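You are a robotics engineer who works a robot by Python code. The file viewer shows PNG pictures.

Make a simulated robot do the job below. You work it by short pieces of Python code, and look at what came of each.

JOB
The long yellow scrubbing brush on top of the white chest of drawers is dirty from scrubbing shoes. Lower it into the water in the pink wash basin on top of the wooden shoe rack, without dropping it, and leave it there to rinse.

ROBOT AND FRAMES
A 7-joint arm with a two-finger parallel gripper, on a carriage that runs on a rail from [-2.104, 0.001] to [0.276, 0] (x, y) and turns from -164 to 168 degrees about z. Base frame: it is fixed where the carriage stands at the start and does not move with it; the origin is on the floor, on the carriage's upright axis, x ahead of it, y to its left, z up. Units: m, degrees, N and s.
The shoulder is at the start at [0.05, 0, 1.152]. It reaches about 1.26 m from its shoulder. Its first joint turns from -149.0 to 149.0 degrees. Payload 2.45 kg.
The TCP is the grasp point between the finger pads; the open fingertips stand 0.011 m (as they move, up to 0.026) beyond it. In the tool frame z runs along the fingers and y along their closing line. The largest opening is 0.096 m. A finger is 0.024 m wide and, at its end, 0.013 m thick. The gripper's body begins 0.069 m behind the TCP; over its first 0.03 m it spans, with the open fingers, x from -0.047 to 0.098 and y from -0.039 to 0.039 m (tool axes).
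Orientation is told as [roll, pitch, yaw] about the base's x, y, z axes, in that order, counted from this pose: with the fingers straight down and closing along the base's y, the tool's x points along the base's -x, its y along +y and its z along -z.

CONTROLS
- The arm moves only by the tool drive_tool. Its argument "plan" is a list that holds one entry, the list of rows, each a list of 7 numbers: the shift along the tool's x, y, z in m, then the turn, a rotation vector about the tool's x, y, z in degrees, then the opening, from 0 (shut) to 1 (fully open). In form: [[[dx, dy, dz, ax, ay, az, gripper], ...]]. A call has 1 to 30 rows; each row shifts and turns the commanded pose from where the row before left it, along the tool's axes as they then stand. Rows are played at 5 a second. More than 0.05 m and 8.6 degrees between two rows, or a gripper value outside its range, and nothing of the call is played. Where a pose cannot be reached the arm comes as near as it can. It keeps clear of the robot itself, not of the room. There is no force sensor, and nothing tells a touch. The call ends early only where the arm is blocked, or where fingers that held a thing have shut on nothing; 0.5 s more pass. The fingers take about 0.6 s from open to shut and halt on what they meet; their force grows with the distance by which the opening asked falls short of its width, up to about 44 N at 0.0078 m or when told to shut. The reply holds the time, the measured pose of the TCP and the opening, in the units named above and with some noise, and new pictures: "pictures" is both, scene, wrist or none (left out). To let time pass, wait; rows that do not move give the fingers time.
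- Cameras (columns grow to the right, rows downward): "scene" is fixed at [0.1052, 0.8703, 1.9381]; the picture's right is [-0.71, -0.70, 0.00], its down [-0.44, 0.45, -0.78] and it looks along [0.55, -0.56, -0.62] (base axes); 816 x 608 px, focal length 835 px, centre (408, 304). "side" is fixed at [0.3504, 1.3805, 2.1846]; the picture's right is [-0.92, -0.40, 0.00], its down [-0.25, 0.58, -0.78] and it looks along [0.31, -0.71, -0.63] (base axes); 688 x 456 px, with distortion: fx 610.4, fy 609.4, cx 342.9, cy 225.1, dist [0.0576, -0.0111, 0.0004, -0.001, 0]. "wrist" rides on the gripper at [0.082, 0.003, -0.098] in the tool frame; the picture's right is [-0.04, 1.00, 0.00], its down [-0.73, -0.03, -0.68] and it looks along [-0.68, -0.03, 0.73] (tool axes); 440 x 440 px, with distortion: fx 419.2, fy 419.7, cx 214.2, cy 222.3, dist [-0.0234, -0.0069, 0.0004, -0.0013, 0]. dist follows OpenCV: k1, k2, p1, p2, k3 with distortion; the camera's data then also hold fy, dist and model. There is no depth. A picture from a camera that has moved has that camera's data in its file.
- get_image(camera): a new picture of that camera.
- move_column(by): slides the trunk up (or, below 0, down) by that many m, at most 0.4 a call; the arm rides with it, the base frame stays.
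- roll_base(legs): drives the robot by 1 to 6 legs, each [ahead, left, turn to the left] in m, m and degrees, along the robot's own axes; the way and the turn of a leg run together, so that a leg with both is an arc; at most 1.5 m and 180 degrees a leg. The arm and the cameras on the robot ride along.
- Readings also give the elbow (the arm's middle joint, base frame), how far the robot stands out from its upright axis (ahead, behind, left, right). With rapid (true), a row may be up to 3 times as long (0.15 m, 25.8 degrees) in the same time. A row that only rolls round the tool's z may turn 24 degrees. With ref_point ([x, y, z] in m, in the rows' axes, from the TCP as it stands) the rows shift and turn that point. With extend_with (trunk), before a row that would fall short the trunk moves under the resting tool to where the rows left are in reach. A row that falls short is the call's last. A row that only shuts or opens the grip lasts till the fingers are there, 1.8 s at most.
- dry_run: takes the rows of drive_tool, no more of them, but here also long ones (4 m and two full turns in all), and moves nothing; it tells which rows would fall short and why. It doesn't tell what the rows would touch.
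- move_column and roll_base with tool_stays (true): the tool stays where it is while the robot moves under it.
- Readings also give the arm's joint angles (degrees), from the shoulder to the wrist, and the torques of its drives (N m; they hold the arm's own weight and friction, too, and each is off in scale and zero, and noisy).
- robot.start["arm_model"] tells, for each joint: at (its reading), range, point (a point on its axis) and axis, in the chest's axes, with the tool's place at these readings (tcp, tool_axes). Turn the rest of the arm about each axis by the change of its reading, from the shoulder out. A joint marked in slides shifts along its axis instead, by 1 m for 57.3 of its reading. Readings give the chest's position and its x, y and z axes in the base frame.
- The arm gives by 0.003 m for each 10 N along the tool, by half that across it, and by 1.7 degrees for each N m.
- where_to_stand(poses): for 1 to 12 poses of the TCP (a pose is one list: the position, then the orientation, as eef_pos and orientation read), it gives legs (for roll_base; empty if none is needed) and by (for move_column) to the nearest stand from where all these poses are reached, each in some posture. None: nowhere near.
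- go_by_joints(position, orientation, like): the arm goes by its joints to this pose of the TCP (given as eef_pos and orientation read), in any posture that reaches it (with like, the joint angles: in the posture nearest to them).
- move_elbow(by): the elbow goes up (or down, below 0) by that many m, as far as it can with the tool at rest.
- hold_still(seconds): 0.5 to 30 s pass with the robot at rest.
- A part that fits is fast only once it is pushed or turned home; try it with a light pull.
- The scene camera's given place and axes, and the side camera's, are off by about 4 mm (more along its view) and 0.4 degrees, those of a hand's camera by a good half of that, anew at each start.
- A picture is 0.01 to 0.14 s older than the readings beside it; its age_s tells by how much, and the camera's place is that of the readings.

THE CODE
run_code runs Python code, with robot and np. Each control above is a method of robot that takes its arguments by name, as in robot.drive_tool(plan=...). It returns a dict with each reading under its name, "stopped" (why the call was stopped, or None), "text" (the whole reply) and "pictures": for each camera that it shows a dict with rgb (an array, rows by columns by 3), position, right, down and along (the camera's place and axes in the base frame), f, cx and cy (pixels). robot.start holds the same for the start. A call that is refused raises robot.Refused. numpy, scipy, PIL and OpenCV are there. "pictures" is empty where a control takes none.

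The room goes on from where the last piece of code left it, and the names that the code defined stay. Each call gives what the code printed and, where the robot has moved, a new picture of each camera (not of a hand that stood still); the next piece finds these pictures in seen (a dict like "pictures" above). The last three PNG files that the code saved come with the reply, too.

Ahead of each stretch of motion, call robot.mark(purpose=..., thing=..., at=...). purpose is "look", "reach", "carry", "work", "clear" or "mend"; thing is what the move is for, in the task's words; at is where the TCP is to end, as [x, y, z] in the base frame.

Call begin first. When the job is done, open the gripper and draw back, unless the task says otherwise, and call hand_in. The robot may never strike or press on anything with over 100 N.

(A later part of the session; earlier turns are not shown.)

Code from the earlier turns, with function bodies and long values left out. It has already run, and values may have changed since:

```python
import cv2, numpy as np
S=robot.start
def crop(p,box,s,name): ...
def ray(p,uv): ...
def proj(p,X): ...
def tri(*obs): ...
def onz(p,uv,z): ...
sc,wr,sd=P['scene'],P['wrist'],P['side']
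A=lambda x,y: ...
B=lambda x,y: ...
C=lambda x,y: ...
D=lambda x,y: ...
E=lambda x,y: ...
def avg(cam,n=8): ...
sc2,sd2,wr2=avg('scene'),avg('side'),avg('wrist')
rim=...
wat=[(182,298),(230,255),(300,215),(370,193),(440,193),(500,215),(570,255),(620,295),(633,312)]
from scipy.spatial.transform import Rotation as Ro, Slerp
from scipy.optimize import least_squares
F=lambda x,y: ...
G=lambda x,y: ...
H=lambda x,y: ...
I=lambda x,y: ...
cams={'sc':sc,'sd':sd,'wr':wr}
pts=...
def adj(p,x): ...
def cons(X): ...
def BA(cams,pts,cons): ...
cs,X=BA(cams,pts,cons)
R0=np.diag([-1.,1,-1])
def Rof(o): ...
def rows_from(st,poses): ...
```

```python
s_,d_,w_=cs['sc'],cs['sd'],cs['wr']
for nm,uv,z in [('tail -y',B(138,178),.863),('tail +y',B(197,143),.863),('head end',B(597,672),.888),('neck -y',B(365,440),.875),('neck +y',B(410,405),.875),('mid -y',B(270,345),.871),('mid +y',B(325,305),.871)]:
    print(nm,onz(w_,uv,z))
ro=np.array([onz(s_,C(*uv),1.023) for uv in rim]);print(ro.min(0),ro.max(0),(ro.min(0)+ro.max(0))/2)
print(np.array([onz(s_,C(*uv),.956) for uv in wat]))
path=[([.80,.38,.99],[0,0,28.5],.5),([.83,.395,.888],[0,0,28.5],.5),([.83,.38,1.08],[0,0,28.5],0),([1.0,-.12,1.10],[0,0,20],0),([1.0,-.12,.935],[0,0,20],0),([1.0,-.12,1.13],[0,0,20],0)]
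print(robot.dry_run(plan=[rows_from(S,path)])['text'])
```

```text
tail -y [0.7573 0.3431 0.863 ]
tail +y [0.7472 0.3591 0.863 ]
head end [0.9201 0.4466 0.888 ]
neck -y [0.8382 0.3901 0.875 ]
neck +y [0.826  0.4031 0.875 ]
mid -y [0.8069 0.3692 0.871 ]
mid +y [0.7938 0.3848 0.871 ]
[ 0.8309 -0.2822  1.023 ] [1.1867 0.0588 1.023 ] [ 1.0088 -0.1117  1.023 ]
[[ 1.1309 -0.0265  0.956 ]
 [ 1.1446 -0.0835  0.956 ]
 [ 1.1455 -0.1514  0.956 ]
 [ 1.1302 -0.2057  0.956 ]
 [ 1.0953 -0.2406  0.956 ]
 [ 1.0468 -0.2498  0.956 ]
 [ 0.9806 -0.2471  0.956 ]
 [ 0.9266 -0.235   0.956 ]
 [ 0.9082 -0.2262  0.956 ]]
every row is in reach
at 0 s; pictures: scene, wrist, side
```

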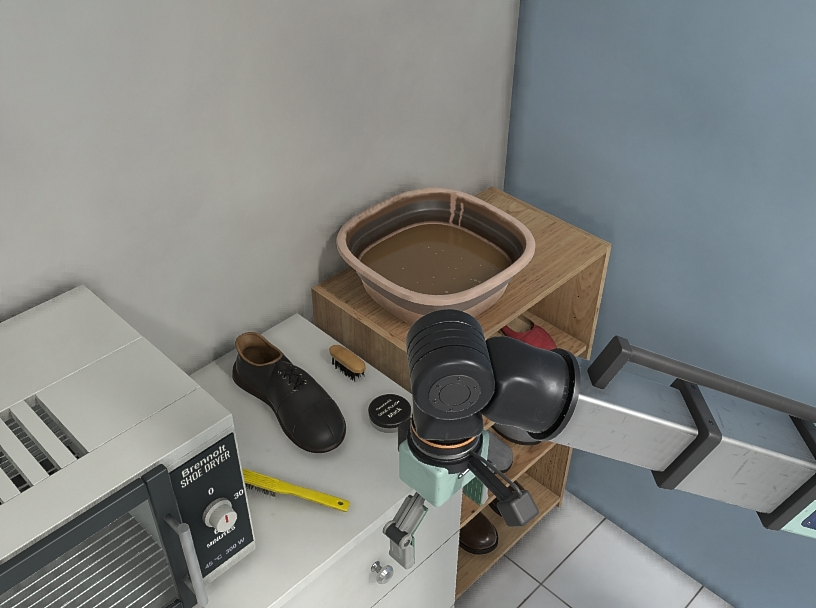

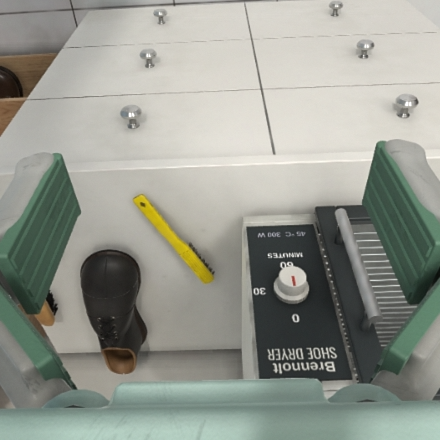

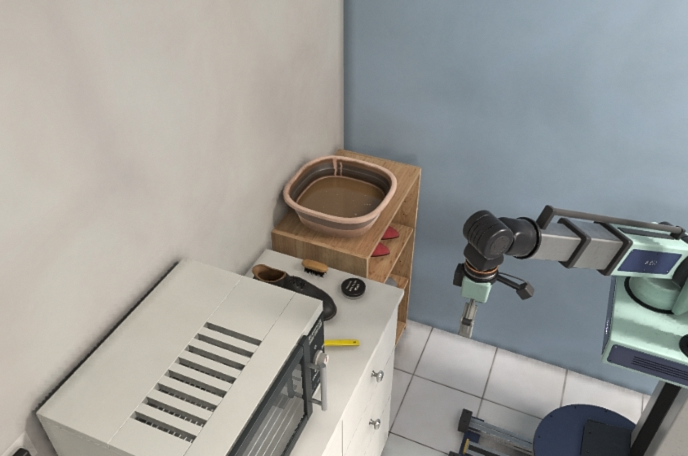

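```python
from math import comb
def bez(cp,n=400):
    cp=np.array(cp,float);t=np.linspace(0,1,n)[:,None];k=len(cp)-1
    return sum(comb(k,i)*t**i*(1-t)**(k-i)*cp[i] for i in range(k+1))
def timed(curve,o0,o1,g0,g1,vmax=.045,ramp=3,rout=None):
    rout=rout or ramp
    s=np.r_[0,np.cumsum(np.linalg.norm(np.diff(curve,axis=0),axis=1))];L=s[-1]
    for n in range(2,60):
        w=np.array([min(1,(i+1)/(ramp+.0),(n-i)/(rout+.0)) for i in range(n)])
        if w.max()*L/w.sum()<=vmax:break
    u=np.cumsum(w)/w.sum()
    return [([np.interp(x*L,s,curve[:,j]) for j in range(3)],np.array(o0)+(np.array(o1)-np.array(o0))*min(1,x/.9),g0+(g1-g0)*min(1,x/.7)) for x in u]
def show(r):print(r['text'],r['stopped'])
tgt=[.825,.392,.95]
ps=timed(bez([S['eef_pos'],[.79,.37,1.10],tgt]),S['orientation'],[0,0,29.5],1,.5)
robot.mark(purpose='reach',thing='long yellow scrubbing brush',at=[.825,.392,.888])
r=robot.drive_tool(plan=[rows_from(S,ps)],pictures='both');show(r)
```

```text
clock: 3.1
eef_pos: [0.8254, 0.3913, 0.949]
orientation: [0.1, -0.1, 29.3]
opening: 0.0475
joint angles: [-26.8, 91.0, 11.7, 11.7, 0.1, -91.0, -2.5]
joint torques: [-0.58, 28.04, 0.65, 0.8, 0.05, -0.03, -0.01]
elbow: [0.738, 0.3477, 1.1644]
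joints allow a turn about the tool's z of: [170.0, -170.0]
trunk travel left (down, up): [-0.657, 0.053]
robot x, y, heading: [0.0035, 0.001, -0.1]
stands out: [0.876, 2.314, 0.442, 0.218]
chest position: [-0.0005, -0.0002, 1.1533]
chest axes: [[1.0, 0.0, 0.0], [0.0, 1.0, 0.0], [0.0, 0.0, 1.0]] None
at 3 s; pictures: scene, wrist, side
```

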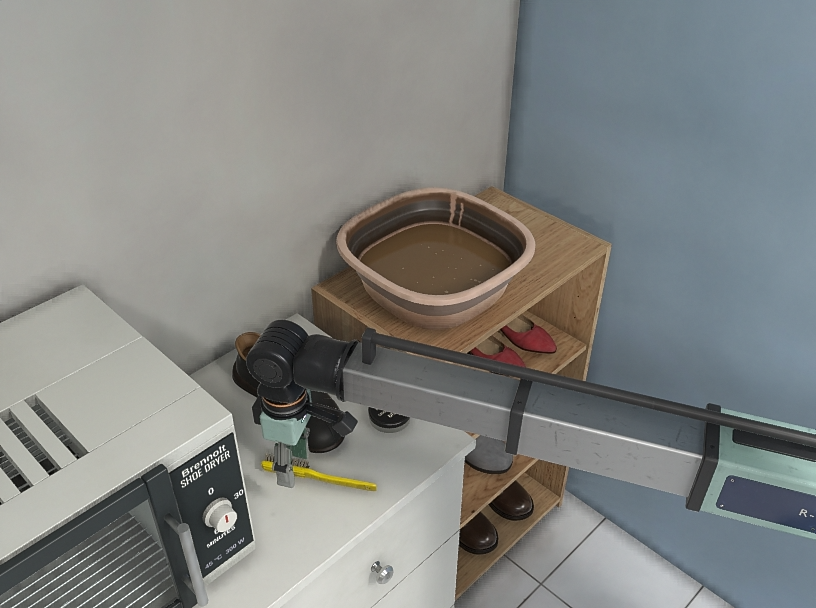

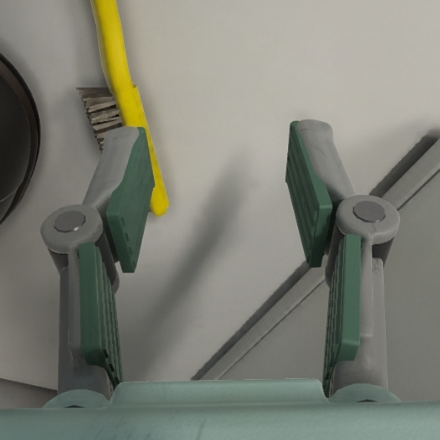

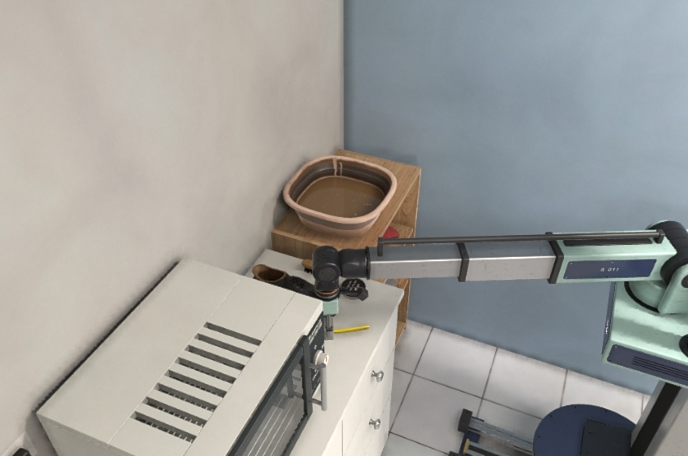

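```python
r1=r
sc3,sd3,wr3=avg('scene',3),avg('side',3),avg('wrist',3)
print({k:v for k,v in wr3.items() if k!='rgb'})
print(np.abs(wr3['rgb'].astype(float)-r['pictures']['wrist']['rgb']).mean())
crop(sc3,(250,425,390,515),8,'a.png')
crop(wr3,(0,0,240,240),4,'b.png')
crop(sd3,(305,290,395,350),10,'c.png')
```

```text
{'position': array([0.7552, 0.3535, 1.0462]), 'right': array([-4.526e-01,  8.917e-01,  6.000e-04]), 'down': array([0.6549, 0.332 , 0.679 ]), 'along': array([ 0.6052,  0.3077, -0.7342]), 'f': 419.2, 'cx': 214.2, 'cy': 222.3, 'fy': 419.7, 'dist': array([-0.0234, -0.0069,  0.0004, -0.0013,  0.    ]), 'model': 'radial', 'age_s': 0.025}
8.523293732782369
at 3 s; pictures: a.png, b.png, c.png
```

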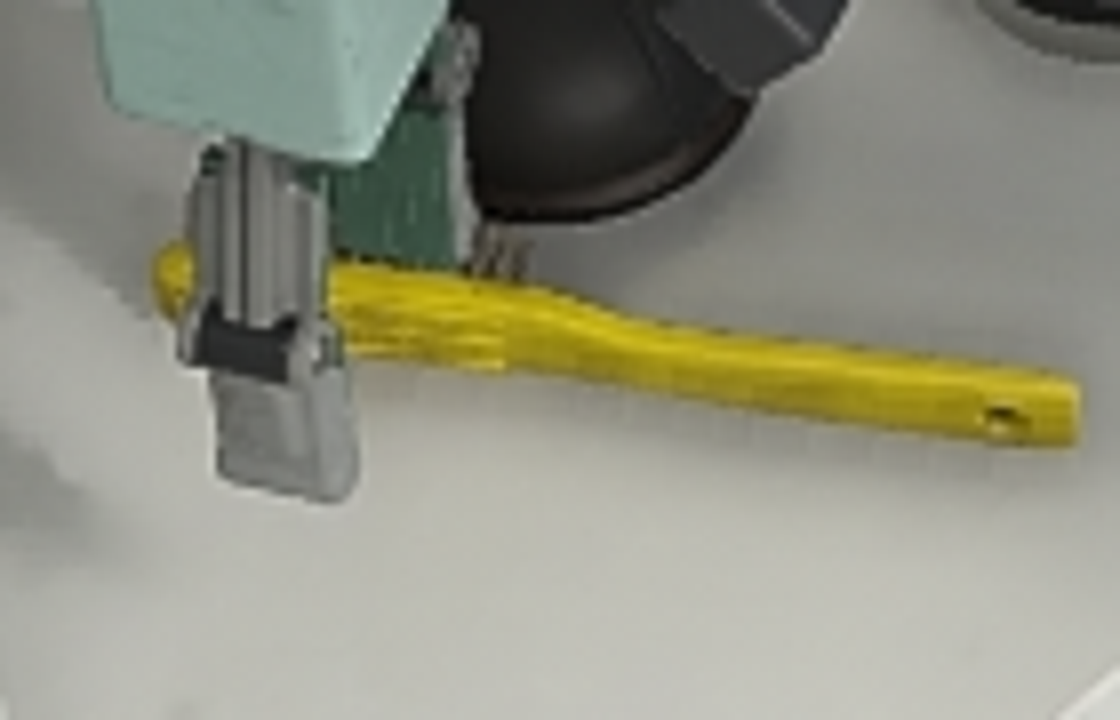

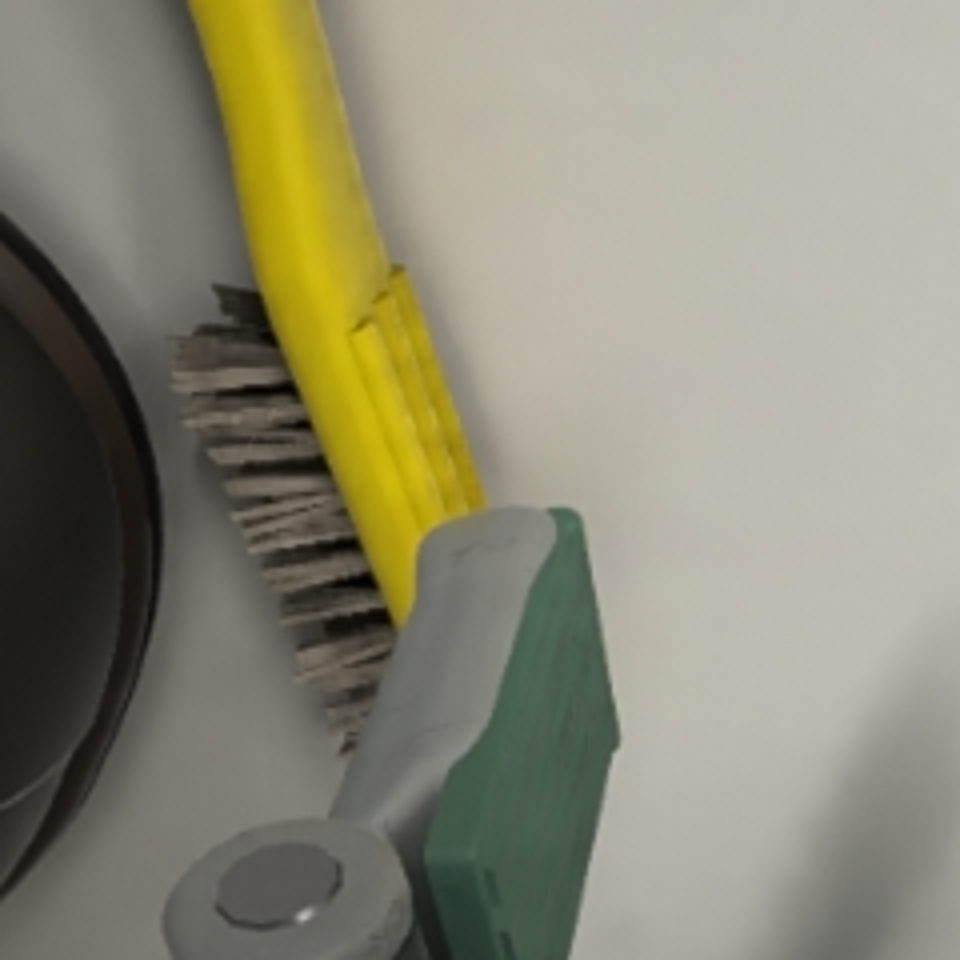

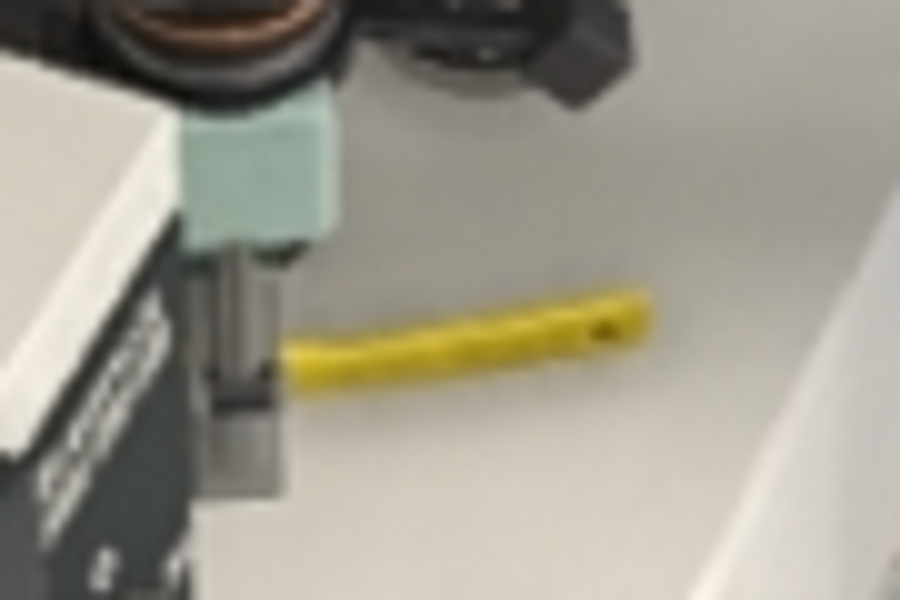

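```python
J=lambda x,y:(250+x/8,425+y/8);K_=lambda x,y:(x/4,y/4);L_=lambda x,y:(305+x/10,290+y/10)
print('hole',tri((s_,J(1003,418)),(d_,L_(603,329))))
print('ridge bot',tri((s_,J(503,369)),(wr3,K_(403,268))))
print('ridge top',tri((s_,J(503,315)),(wr3,K_(362,325))))
print('tip',tri((s_,J(153,280)),(wr3,(161,214))))
print('finger near tip',tri((s_,J(283,492)),(d_,L_(240,497))))
for nm,uv in [('tail top',J(1075,380)),('h1',J(900,360)),('h2',J(750,342)),('neck',J(650,330)),('head',J(520,295))]:
    print(nm,onz(s_,uv,.879))
for nm,uv in [('tail bot',J(1070,447)),('h1',J(900,428)),('h2',J(750,405)),('neck',J(650,388)),('head',J(520,367))]:
    print(nm,onz(s_,uv,.861))
for uv in [(188,0),(245,0),(318,0),(230,150),(285,150),(355,150),(268,310),(320,330),(400,560)]:
    print(uv,onz(wr3,K_(*uv),.879),onz(wr3,K_(*uv),.862))
print('bristle',onz(wr3,K_(170,340),.88))
print('shoe',[onz(wr3,K_(*uv),.872) for uv in[(0,210),(90,330),(150,460),(160,600)]])
print('shoe',[onz(s_,A(*uv),.862) for uv in[(750,90),(700,160),(600,197),(480,165)]])
print('fingertips',onz(wr3,(143,127),.926),onz(wr3,(291,121),.926))
print('dryer edge',onz(wr3,(310,263),.8725),onz(wr3,(430,137),.8725))
im=sc3['rgb'].copy()
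R=Rof(r1['orientation']);p=np.array(r1['eef_pos'])
for dz in(.02,.025):
  for sy in(-1,1):
    print(dz,sy,[(proj(s_,p+R@np.array([sx*.012,sy*y,dz]))[0]-[250,425]).round(1)*8 for y in(.024,.037) for sx in(-1,1)])
```

```text
hole (array([0.7621, 0.2846, 0.8708]), [array([ 0. , -0.5]), array([0.1, 0.3])])
ridge bot (array([0.8477, 0.3431, 0.8608]), [array([0.8, 0.5]), array([0.2, 3.3])])
ridge top (array([0.8479, 0.3418, 0.8763]), [array([0.7, 0.5]), array([-0. ,  3.1])])
tip (array([0.8949, 0.3931, 0.8888]), [array([0.6, 1.3]), array([-2.,  4.])])
finger near tip (array([0.8119, 0.423 , 0.9255]), [array([ 0. , -0.4]), array([0.1, 0.3])])
tail top [0.7531 0.2729 0.879 ]
h1 [0.7818 0.2943 0.879 ]
h2 [0.8067 0.3125 0.879 ]
neck [0.8234 0.3248 0.879 ]
head [0.8491 0.3374 0.879 ]
tail bot [0.7523 0.2755 0.861 ]
h1 [0.7803 0.2965 0.861 ]
h2 [0.8063 0.314  0.861 ]
neck [0.8241 0.3255 0.861 ]
head [0.8471 0.3407 0.861 ]
(188, 0) [0.8217 0.3186 0.879 ] [0.8284 0.315  0.862 ]
(245, 0) [0.8193 0.3233 0.879 ] [0.8259 0.3202 0.862 ]
(318, 0) [0.8163 0.3293 0.879 ] [0.8226 0.3268 0.862 ]
(230, 150) [0.8334 0.3252 0.879 ] [0.8414 0.3223 0.862 ]
(285, 150) [0.8311 0.33   0.879 ] [0.8388 0.3276 0.862 ]
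(355, 150) [0.828  0.3361 0.879 ] [0.8354 0.3343 0.862 ]
(268, 310) [0.8479 0.3325 0.879 ] [0.8573 0.3303 0.862 ]
(320, 330) [0.8476 0.3378 0.879 ] [0.857  0.3363 0.862 ]
(400, 560) [0.8708 0.3533 0.879 ] [0.8825 0.3533 0.862 ]
bristle [0.8551 0.3242 0.88  ]
shoe [array([0.8534, 0.3039, 0.872 ]), array([0.8627, 0.3147, 0.872 ]), array([0.8756, 0.3238, 0.872 ]), array([0.8944, 0.3286, 0.872 ])]
shoe [array([0.8702, 0.2542, 0.862 ]), array([0.8605, 0.2816, 0.862 ]), array([0.8701, 0.3103, 0.862 ]), array([0.9029, 0.3265, 0.862 ])]
fingertips [0.8273 0.3644 0.926 ] [0.8038 0.4058 0.926 ]
dryer edge [0.9021 0.495  0.8725] [0.802  0.4934 0.8725]
0.02 -1 [array([355.2, 240. ]), array([470.4, 264.8]), array([379.2, 191.2]), array([493.6, 216. ])]
0.02 1 [array([261.6, 425.6]), array([379.2, 452.8]), array([235.2, 478.4]), array([354.4, 505.6])]
0.025 -1 [array([356.8, 256.8]), array([472. , 282.4]), array([381.6, 208. ]), array([495.2, 232.8])]
0.025 1 [array([264. , 443.2]), array([381.6, 470.4]), array([237.6, 495.2]), array([356. , 522.4])]
at 3 s; pictures: none, as the robot has not moved
```

```python
g=[.812,.3158,.889]
ps=timed(bez([r1['eef_pos'],[.812,.3158,.952],[.812,.3158,.95],[.812,.3158,.93],g]),r1['orientation'],[0,0,36],.5,.34,vmax=.022,ramp=2,rout=3)
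for q in ps:print(np.round(q[0],3),np.round(q[1],1),round(q[2],2))
robot.mark(purpose='reach',thing='long yellow scrubbing brush',at=g)
r=robot.drive_tool(plan=[rows_from(r1,ps)],pictures='both');show(r)
crop(r['pictures']['scene'],(250,410,390,515),7,'a.png')
```

```text
[0.824 0.382 0.949] [ 0.1 -0.1 29.9] 0.48
[0.82  0.362 0.95 ] [ 0.1 -0.1 31. ] 0.45
[0.817 0.343 0.95 ] [ 0.1 -0.1 32.2] 0.41
[0.814 0.324 0.945] [ 0.  -0.  33.3] 0.38
[0.812 0.316 0.928] [ 0.  -0.  34.5] 0.34
[0.812 0.316 0.909] [ 0.  -0.  35.6] 0.34
[0.812 0.316 0.896] [ 0.  0. 36.] 0.34
[0.812 0.316 0.889] [ 0.  0. 36.] 0.34
clock: 5.4
eef_pos: [0.8139, 0.3173, 0.8899]
orientation: [-0.3, 0.2, 36.3]
opening: 0.0323
joint angles: [-22.7, 86.9, 10.6, 10.6, -0.4, -87.0, -13.5]
joint torques: [0.32, 25.68, -3.19, -1.34, 0.03, 0.02, -0.09]
elbow: [0.7192, 0.2807, 1.1113]
joints allow a turn about the tool's z of: [180.0, -150.0]
trunk travel left (down, up): [-0.657, 0.053]
robot x, y, heading: [0.0035, 0.001, -0.1]
stands out: [0.862, 2.314, 0.368, 0.219]
chest position: [-0.0005, -0.0002, 1.1533]
chest axes: [[1.0, 0.0, 0.0], [0.0, 1.0, 0.0], [0.0, 0.0, 1.0]] None
at 5 s; pictures: scene, wrist, side, a.png
```

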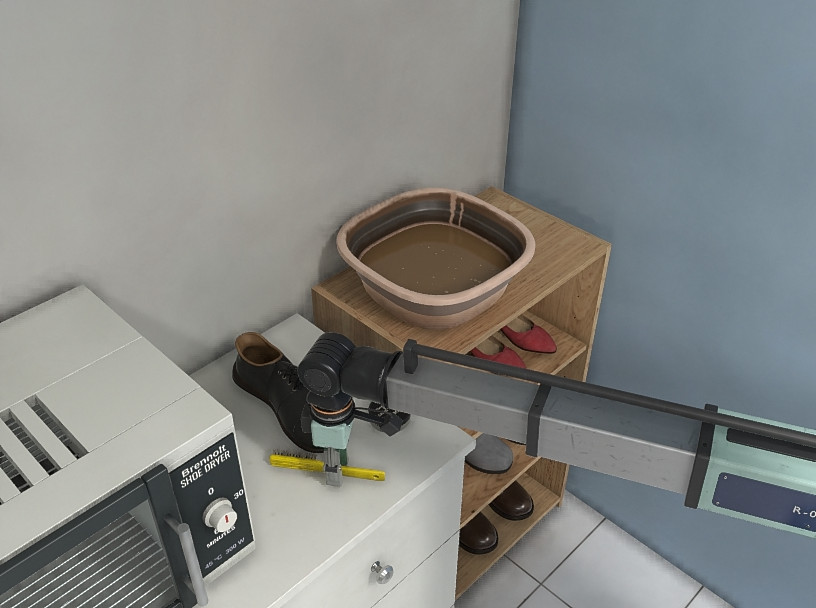

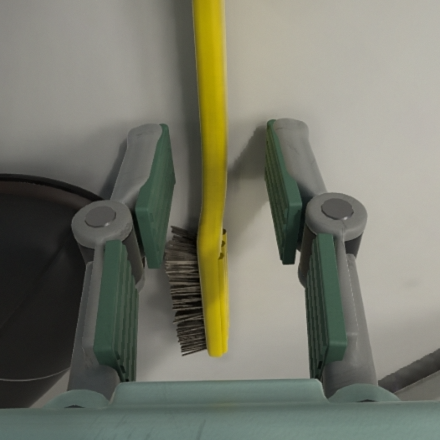

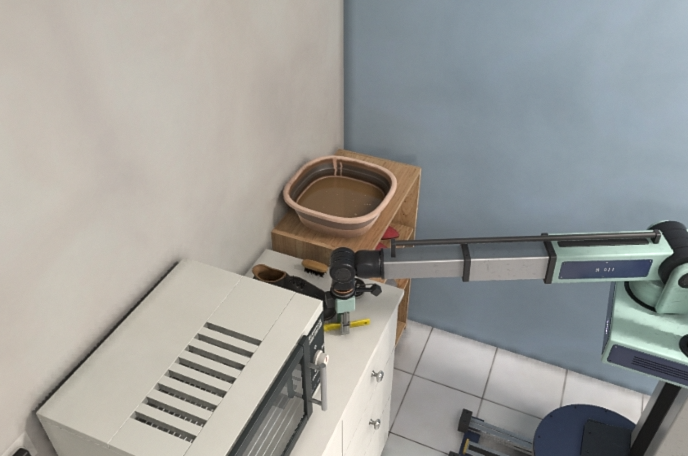

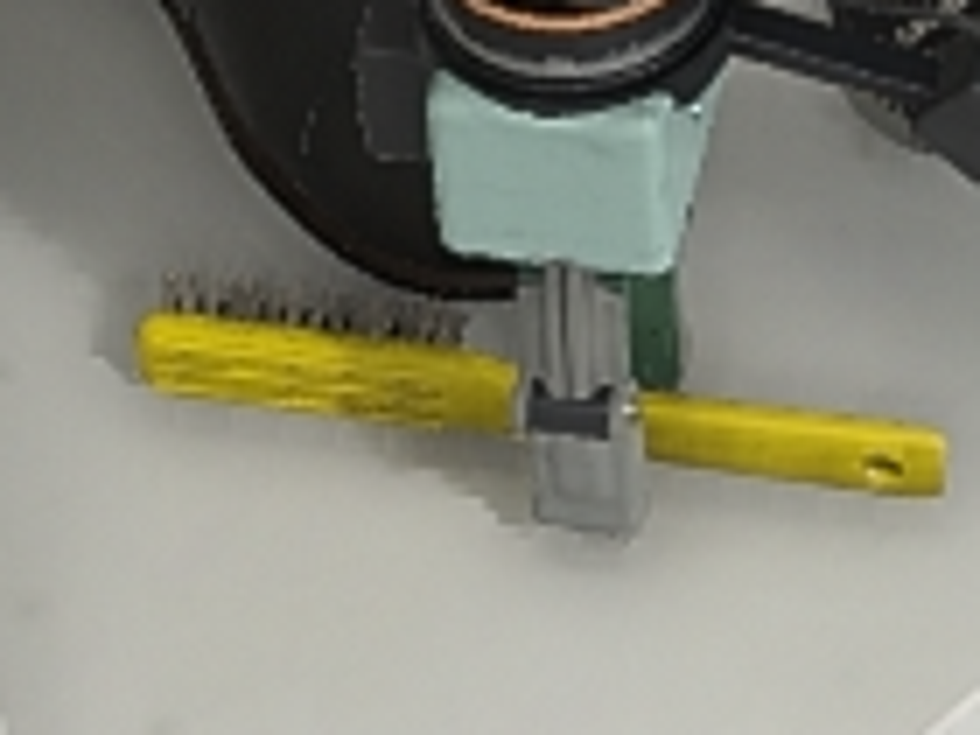

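```python
r=robot.drive_tool(plan=[[[0,0,0,0,0,0,0]]],pictures='both');show(r);r2=r
```

```text
clock: 6.2
eef_pos: [0.8138, 0.3172, 0.8896]
orientation: [-0.3, 0.2, 36.1]
opening: 0.0092
joint angles: [-22.7, 86.9, 10.6, 10.6, -0.4, -87.0, -13.5]
joint torques: [-0.05, 27.43, -1.85, -0.69, -0.06, -0.17, -0.06]
elbow: [0.7207, 0.282, 1.1126]
joints allow a turn about the tool's z of: [180.0, -150.0]
trunk travel left (down, up): [-0.657, 0.053]
robot x, y, heading: [0.0035, 0.001, -0.1]
stands out: [0.862, 2.314, 0.367, 0.218]
chest position: [-0.0005, -0.0002, 1.1533]
chest axes: [[1.0, 0.0, 0.0], [0.0, 1.0, 0.0], [0.0, 0.0, 1.0]] None
at 6 s; pictures: scene, wrist, side
```

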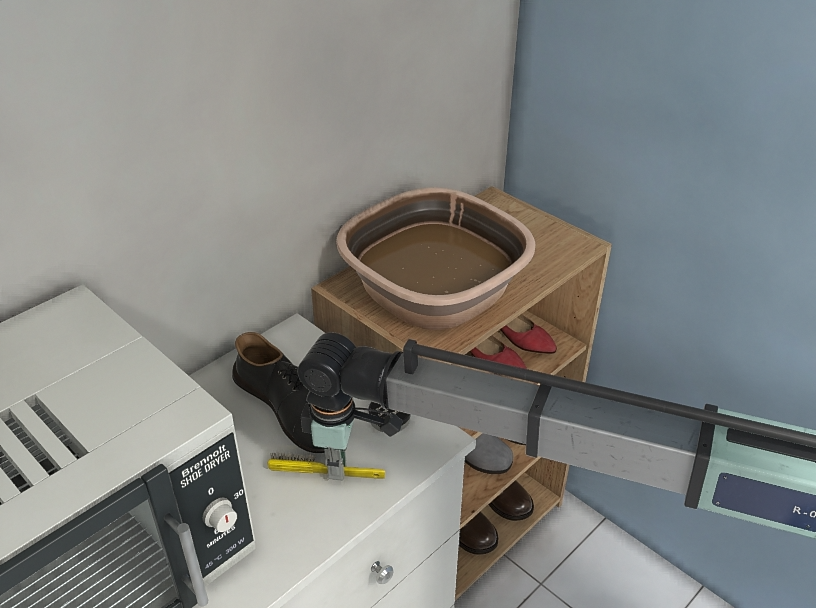

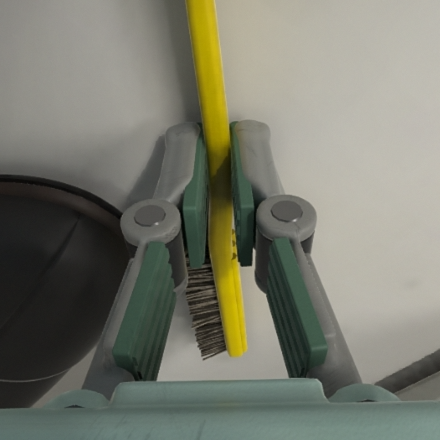

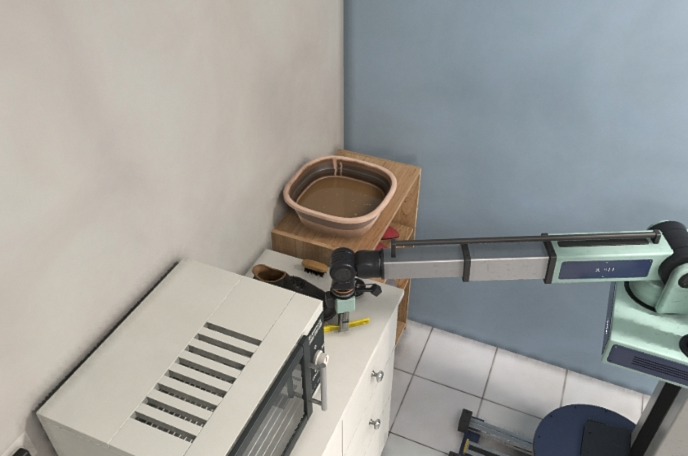

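```python
p0=np.array(r2['eef_pos']);T=np.array([.993,-.124,1.04])
cv=bez([p0,p0+[0,0,.16],[.80,.31,1.17],[.93,.03,1.15],[.993,-.124,1.15],T])
ps=timed(cv,r2['orientation'],[0,0,36],0,0,vmax=.042,ramp=3,rout=3)
for q in ps:print(np.round(q[0],3))
rows=rows_from(r2,ps);print(len(rows),robot.dry_run(plan=[rows])['text'])
```

```text
[0.814 0.317 0.903]
[0.814 0.317 0.93 ]
[0.814 0.314 0.969]
[0.816 0.305 1.008]
[0.821 0.289 1.044]
[0.83  0.265 1.075]
[0.842 0.234 1.097]
[0.855 0.201 1.113]
[0.87  0.165 1.124]
[0.885 0.129 1.131]
[0.901 0.092 1.135]
[0.916 0.056 1.136]
[0.932 0.019 1.134]
[ 0.948 -0.017  1.129]
[ 0.963 -0.053  1.12 ]
[ 0.977 -0.087  1.104]
[ 0.989 -0.114  1.078]
[ 0.993 -0.123  1.053]
[ 0.993 -0.124  1.04 ]
19 every row is in reach
at 6 s; pictures: scene, wrist, side
```

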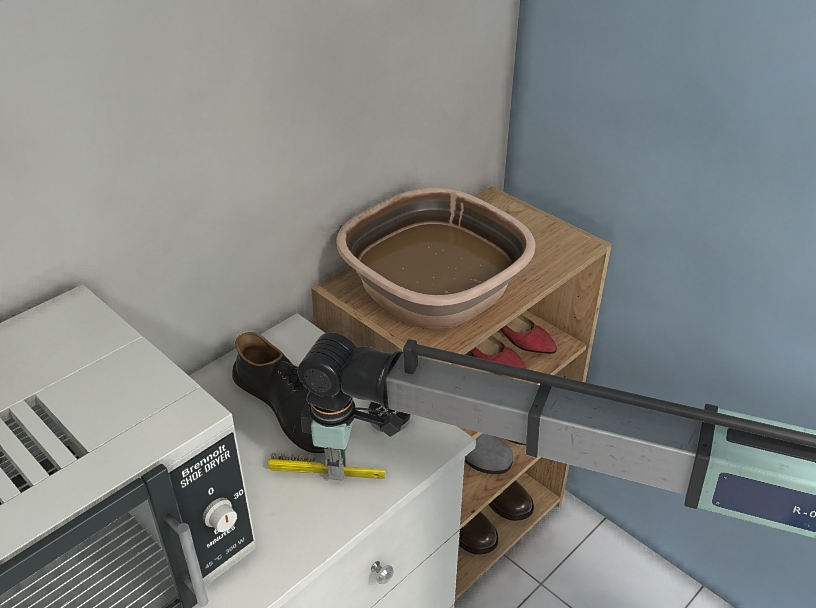

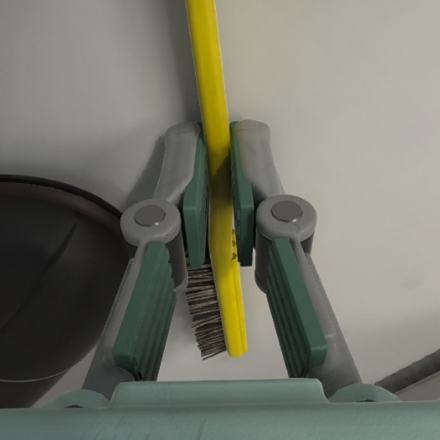

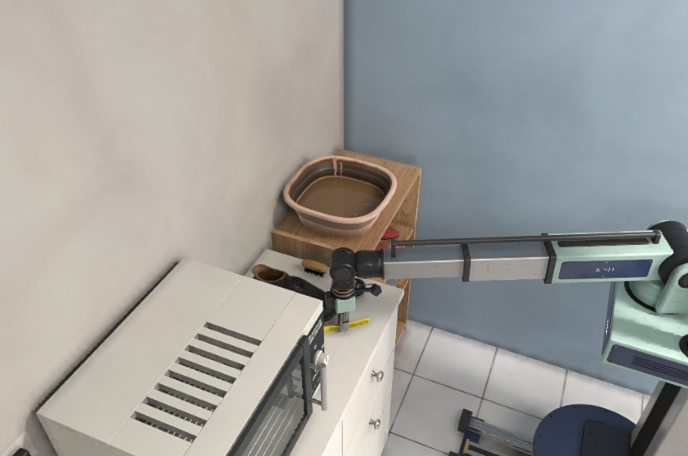

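```python
robot.mark(purpose='carry',thing='long yellow scrubbing brush',at=[.993,-.124,.94])
r=robot.drive_tool(plan=[rows],pictures='both');show(r);r3=r
crop(avg('scene',2),(320,150,550,340),5,'a.png')
crop(avg('side',2),(270,120,430,270),6,'b.png')
```

```text
clock: 10.7
eef_pos: [0.9917, -0.1259, 1.0381]
orientation: [0.2, -0.1, 36.2]
opening: 0.0092
joint angles: [7.7, 96.2, 14.2, 14.2, 0.2, -96.2, -43.8]
joint torques: [0.68, 32.02, 3.63, 3.42, 0.15, -0.03, -0.02]
elbow: [0.8939, -0.1148, 1.2428]
joints allow a turn about the tool's z of: [210.0, -120.0]
trunk travel left (down, up): [-0.657, 0.053]
robot x, y, heading: [0.0035, 0.001, -0.1]
stands out: [1.04, 2.314, 0.298, 0.218]
chest position: [-0.0004, -0.0002, 1.1533]
chest axes: [[1.0, 0.0, -0.0001], [0.0, 1.0, 0.0], [0.0001, 0.0, 1.0]] None
at 11 s; pictures: scene, wrist, side, a.png, b.png
```

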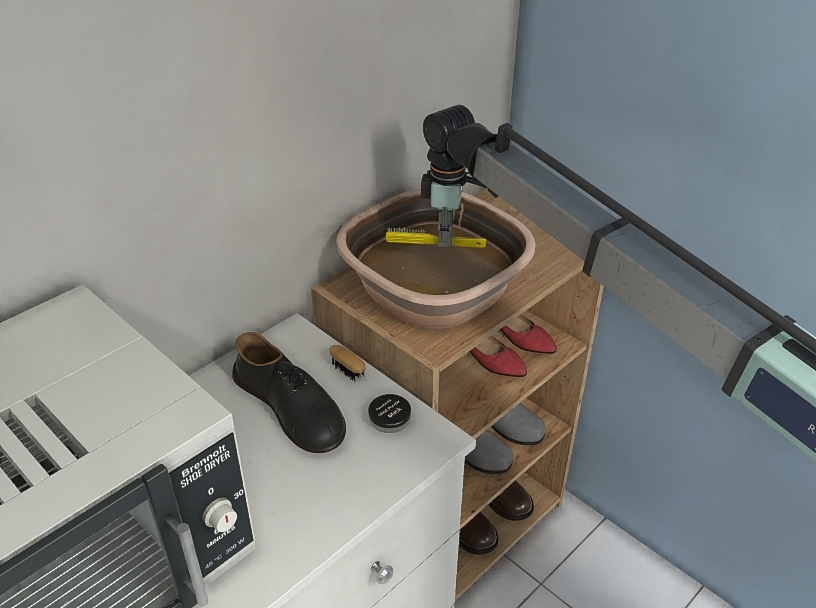

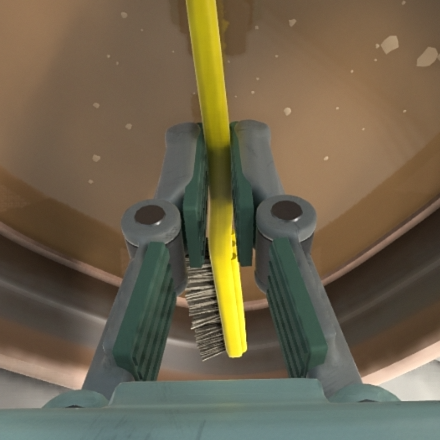

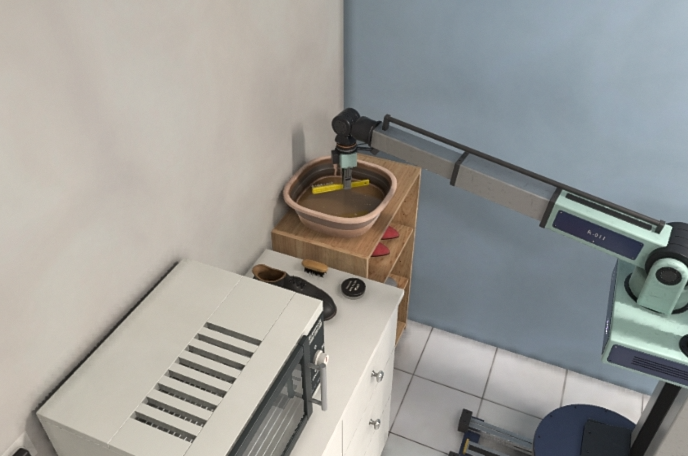

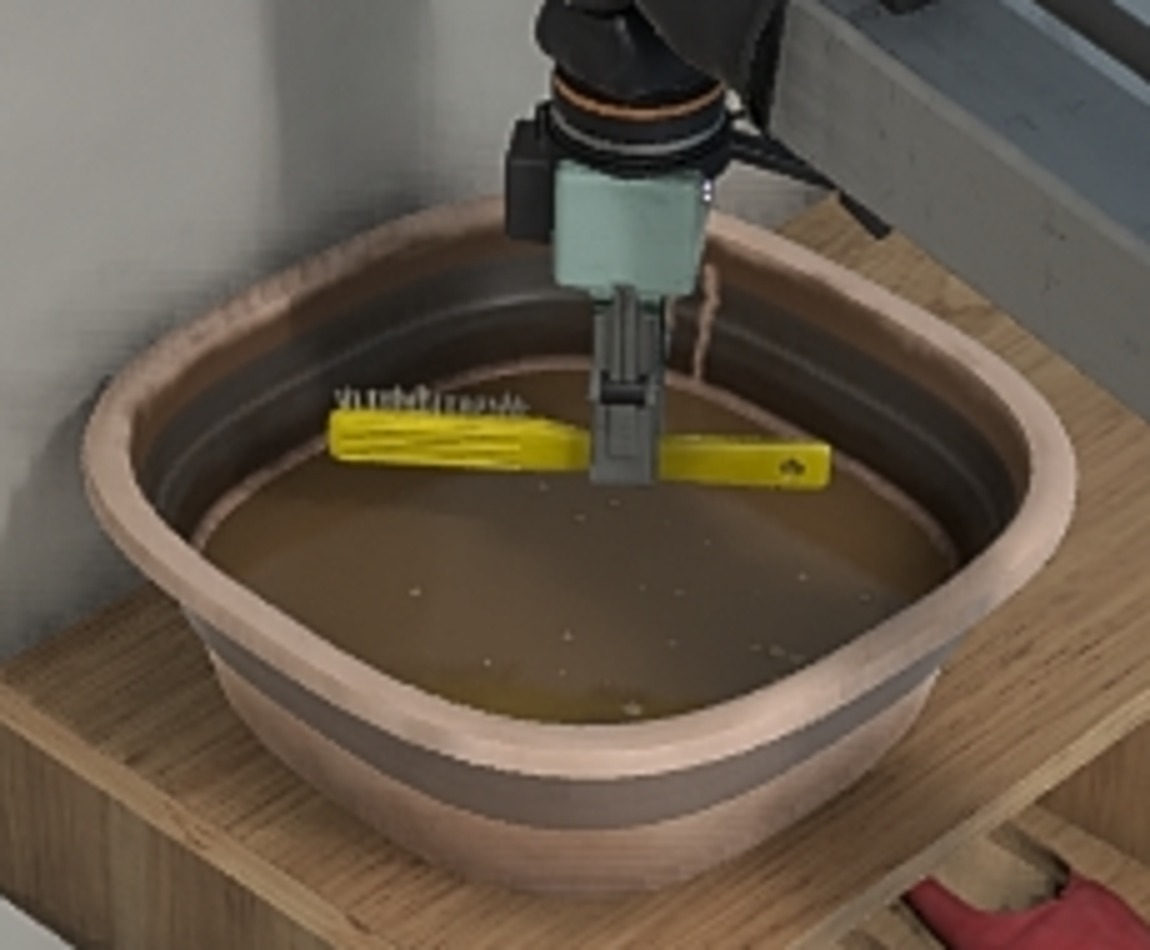

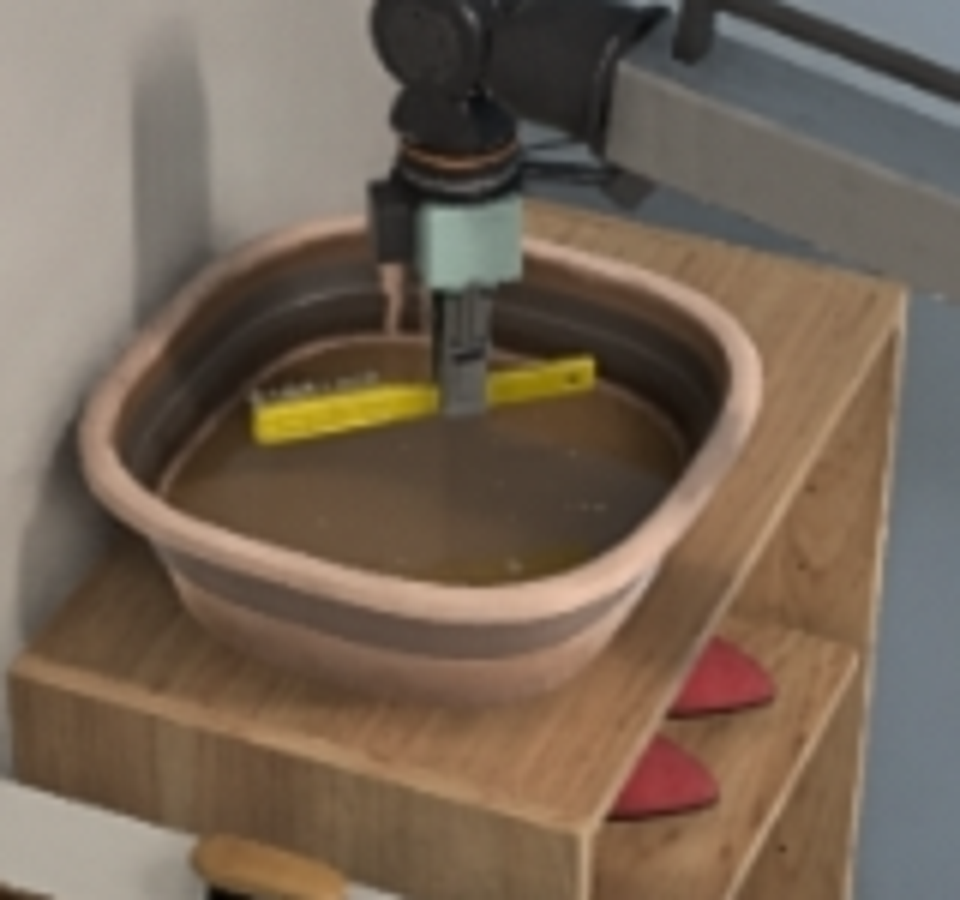

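```python
M=lambda x,y:(320+x/5,150+y/5);N=lambda x,y:(270+x/6,120+y/6)
print('hole',tri((s_,M(792,467)),(d_,N(573,377))))
print('tail bot',tri((s_,M(828,489)),(d_,N(596,387))))
print('head bot',tri((s_,M(333,459)),(d_,N(258,445))))
print('finger tip',tri((s_,M(622,486)),(d_,N(464,416))))
print('basin foot',onz(s_,M(590,897),.9),onz(d_,N(480,708),.9))
w4=seen['wrist']
for k in('b1','b2','b3','b4','b5'):print(k,proj(w4,X[k]))
print([onz(w4,uv,.956) for uv in[(0,222),(90,280),(255,298),(340,268),(439,198)]])
```

```text
hole (array([ 0.9411, -0.1606,  1.0221]), [array([ 0.1, -0.2]), array([0. , 0.1])])
tail bot (array([ 0.9315, -0.1714,  1.0111]), [array([ 0.1, -0.1]), array([0. , 0.1])])
head bot (array([ 1.0826, -0.0529,  1.0088]), [array([0. , 0.2]), array([ 0. , -0.1])])
finger tip (array([ 0.9871, -0.115 ,  1.0131]), [array([ 0.1, -0.1]), array([0. , 0.1])])
basin foot [ 0.918  -0.0274  0.9   ] [ 0.9347 -0.0135  0.9   ]
b1 [[393.72747731  52.81370397]]
b2 [[128.04831391 134.72612103]]
b3 [[ 157.7287464  -102.40651621]]
b4 [[247.16043952 218.34941093]]
b5 [[214.96068666  34.94883747]]
[array([ 1.1328, -0.184 ,  0.956 ]), array([ 1.1532, -0.1195,  0.956 ]), array([ 1.1076, -0.0156,  0.956 ]), array([1.0516, 0.0111, 0.956 ]), array([0.9782, 0.0146, 0.956 ])]
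at 11 s; pictures: none, as the robot has not moved
```

```python
T2=[.993,-.125,.939]
ps=timed(bez([r3['eef_pos'],T2]),r3['orientation'],r3['orientation'],0,0,vmax=.014,ramp=2,rout=5)
robot.mark(purpose='carry',thing='long yellow scrubbing brush',at=T2)
r=robot.drive_tool(plan=[rows_from(r3,ps)],pictures='both');show(r);r4=r
crop(avg('scene',2),(320,150,550,340),5,'a.png')
```

```text
clock: 13.0
eef_pos: [0.9929, -0.1237, 0.9401]
orientation: [0.1, -0.3, 36.2]
opening: 0.0092
joint angles: [7.6, 90.3, 14.1, 14.1, 0.4, -90.2, -43.8]
joint torques: [0.43, 30.54, 0.06, 0.4, -0.03, -0.02, 0.01]
elbow: [0.894, -0.1139, 1.157]
joints allow a turn about the tool's z of: [210.0, -120.0]
trunk travel left (down, up): [-0.657, 0.053]
robot x, y, heading: [0.0035, 0.001, -0.1]
stands out: [1.04, 2.314, 0.298, 0.218]
chest position: [-0.0005, -0.0002, 1.1533]
chest axes: [[1.0, 0.0, 0.0], [0.0, 1.0, 0.0], [0.0, 0.0, 1.0]] None
at 13 s; pictures: scene, wrist, side, a.png
```

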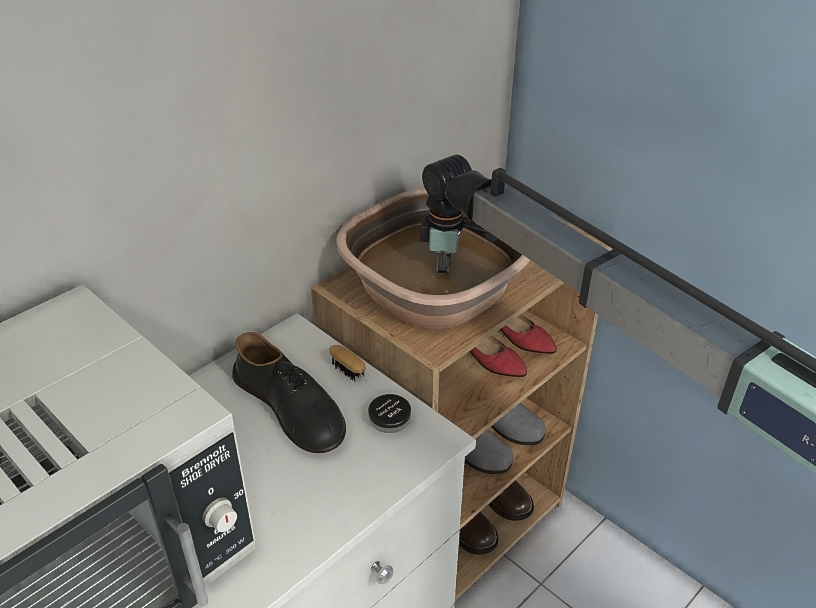

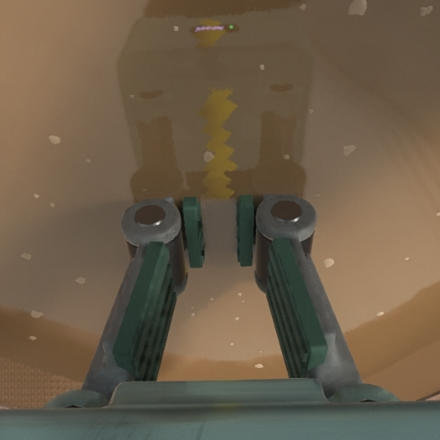

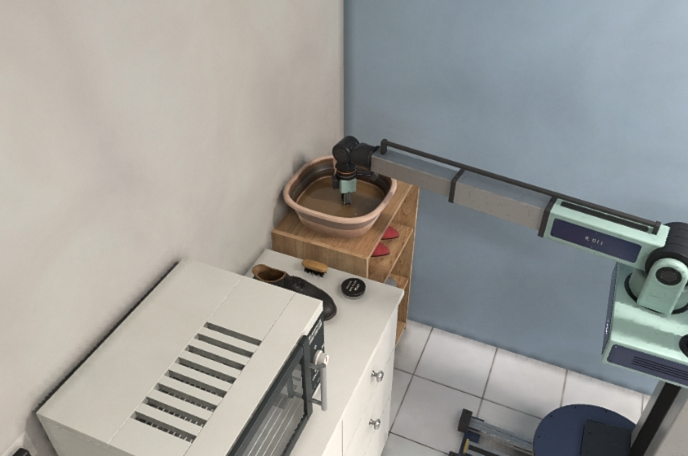

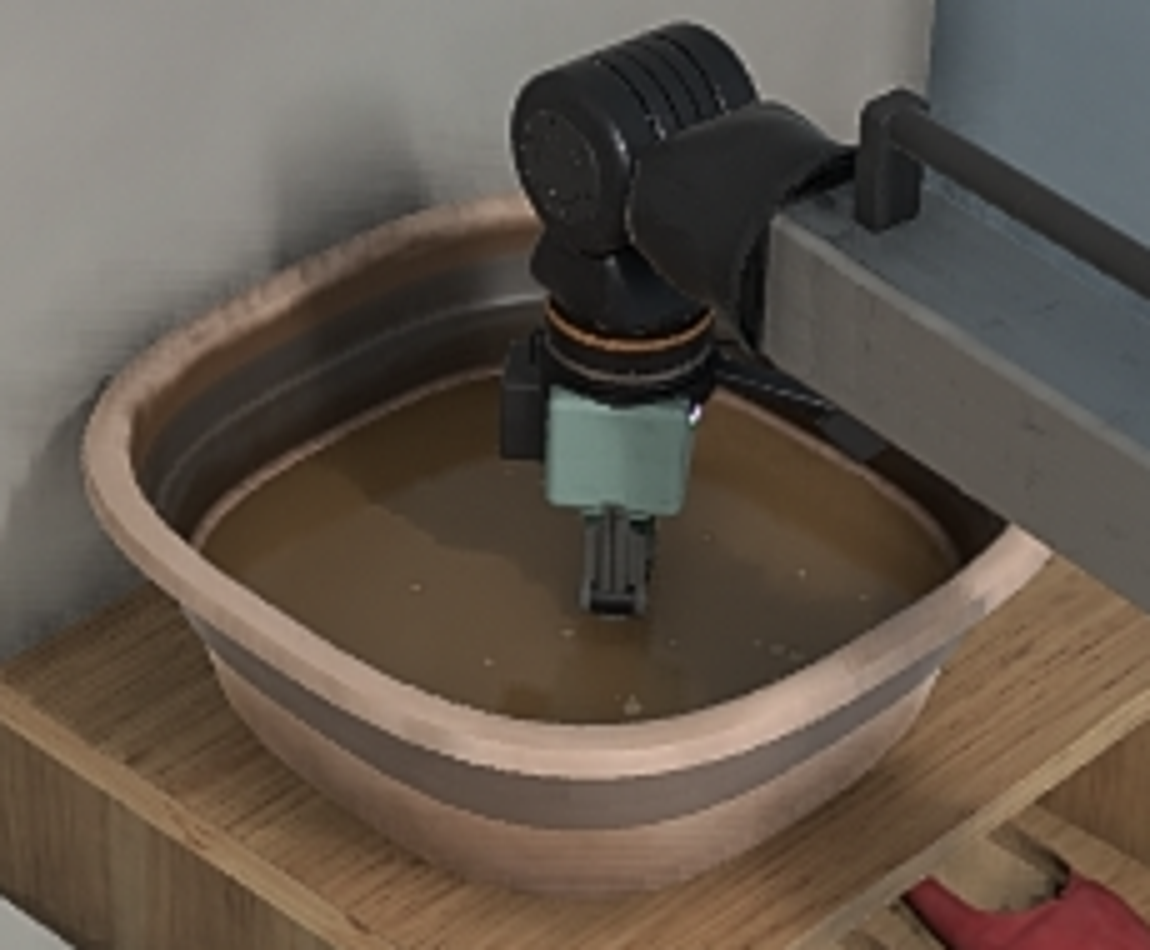

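```python
T3=[.97,-.121,1.15]
robot.mark(purpose='clear',thing='long yellow scrubbing brush',at=T3)
r=robot.drive_tool(plan=[[[0,0,0,0,0,0,.55]]]);print(r['opening'],r['stopped'])
p=np.array(r['eef_pos'])
ps=timed(bez([p,p+[0,0,.13],T3]),r['orientation'],r['orientation'],.55,1,vmax=.035,ramp=4,rout=2)
r=robot.drive_tool(plan=[rows_from(r,ps)],pictures='both');show(r);r5=r
crop(avg('scene',2),(320,130,550,340),5,'a.png')
```

```text
0.0533 None
clock: 16.0
eef_pos: [0.9718, -0.1211, 1.1495]
orientation: [0.1, -0.5, 36.2]
opening: 0.0959
joint angles: [7.6, 103.0, 14.1, 14.1, 0.4, -102.8, -43.7]
joint torques: [0.04, 30.31, 8.6, 7.57, 0.02, -0.19, -0.06]
elbow: [0.8746, -0.1118, 1.3421]
joints allow a turn about the tool's z of: [210.0, -120.0]
trunk travel left (down, up): [-0.657, 0.053]
robot x, y, heading: [0.0035, 0.001, -0.1]
stands out: [1.018, 2.314, 0.298, 0.218]
chest position: [-0.0005, -0.0002, 1.1533]
chest axes: [[1.0, 0.0, 0.0], [0.0, 1.0, 0.0], [0.0, 0.0, 1.0]] None
at 16 s; pictures: scene, wrist, side, a.png
```

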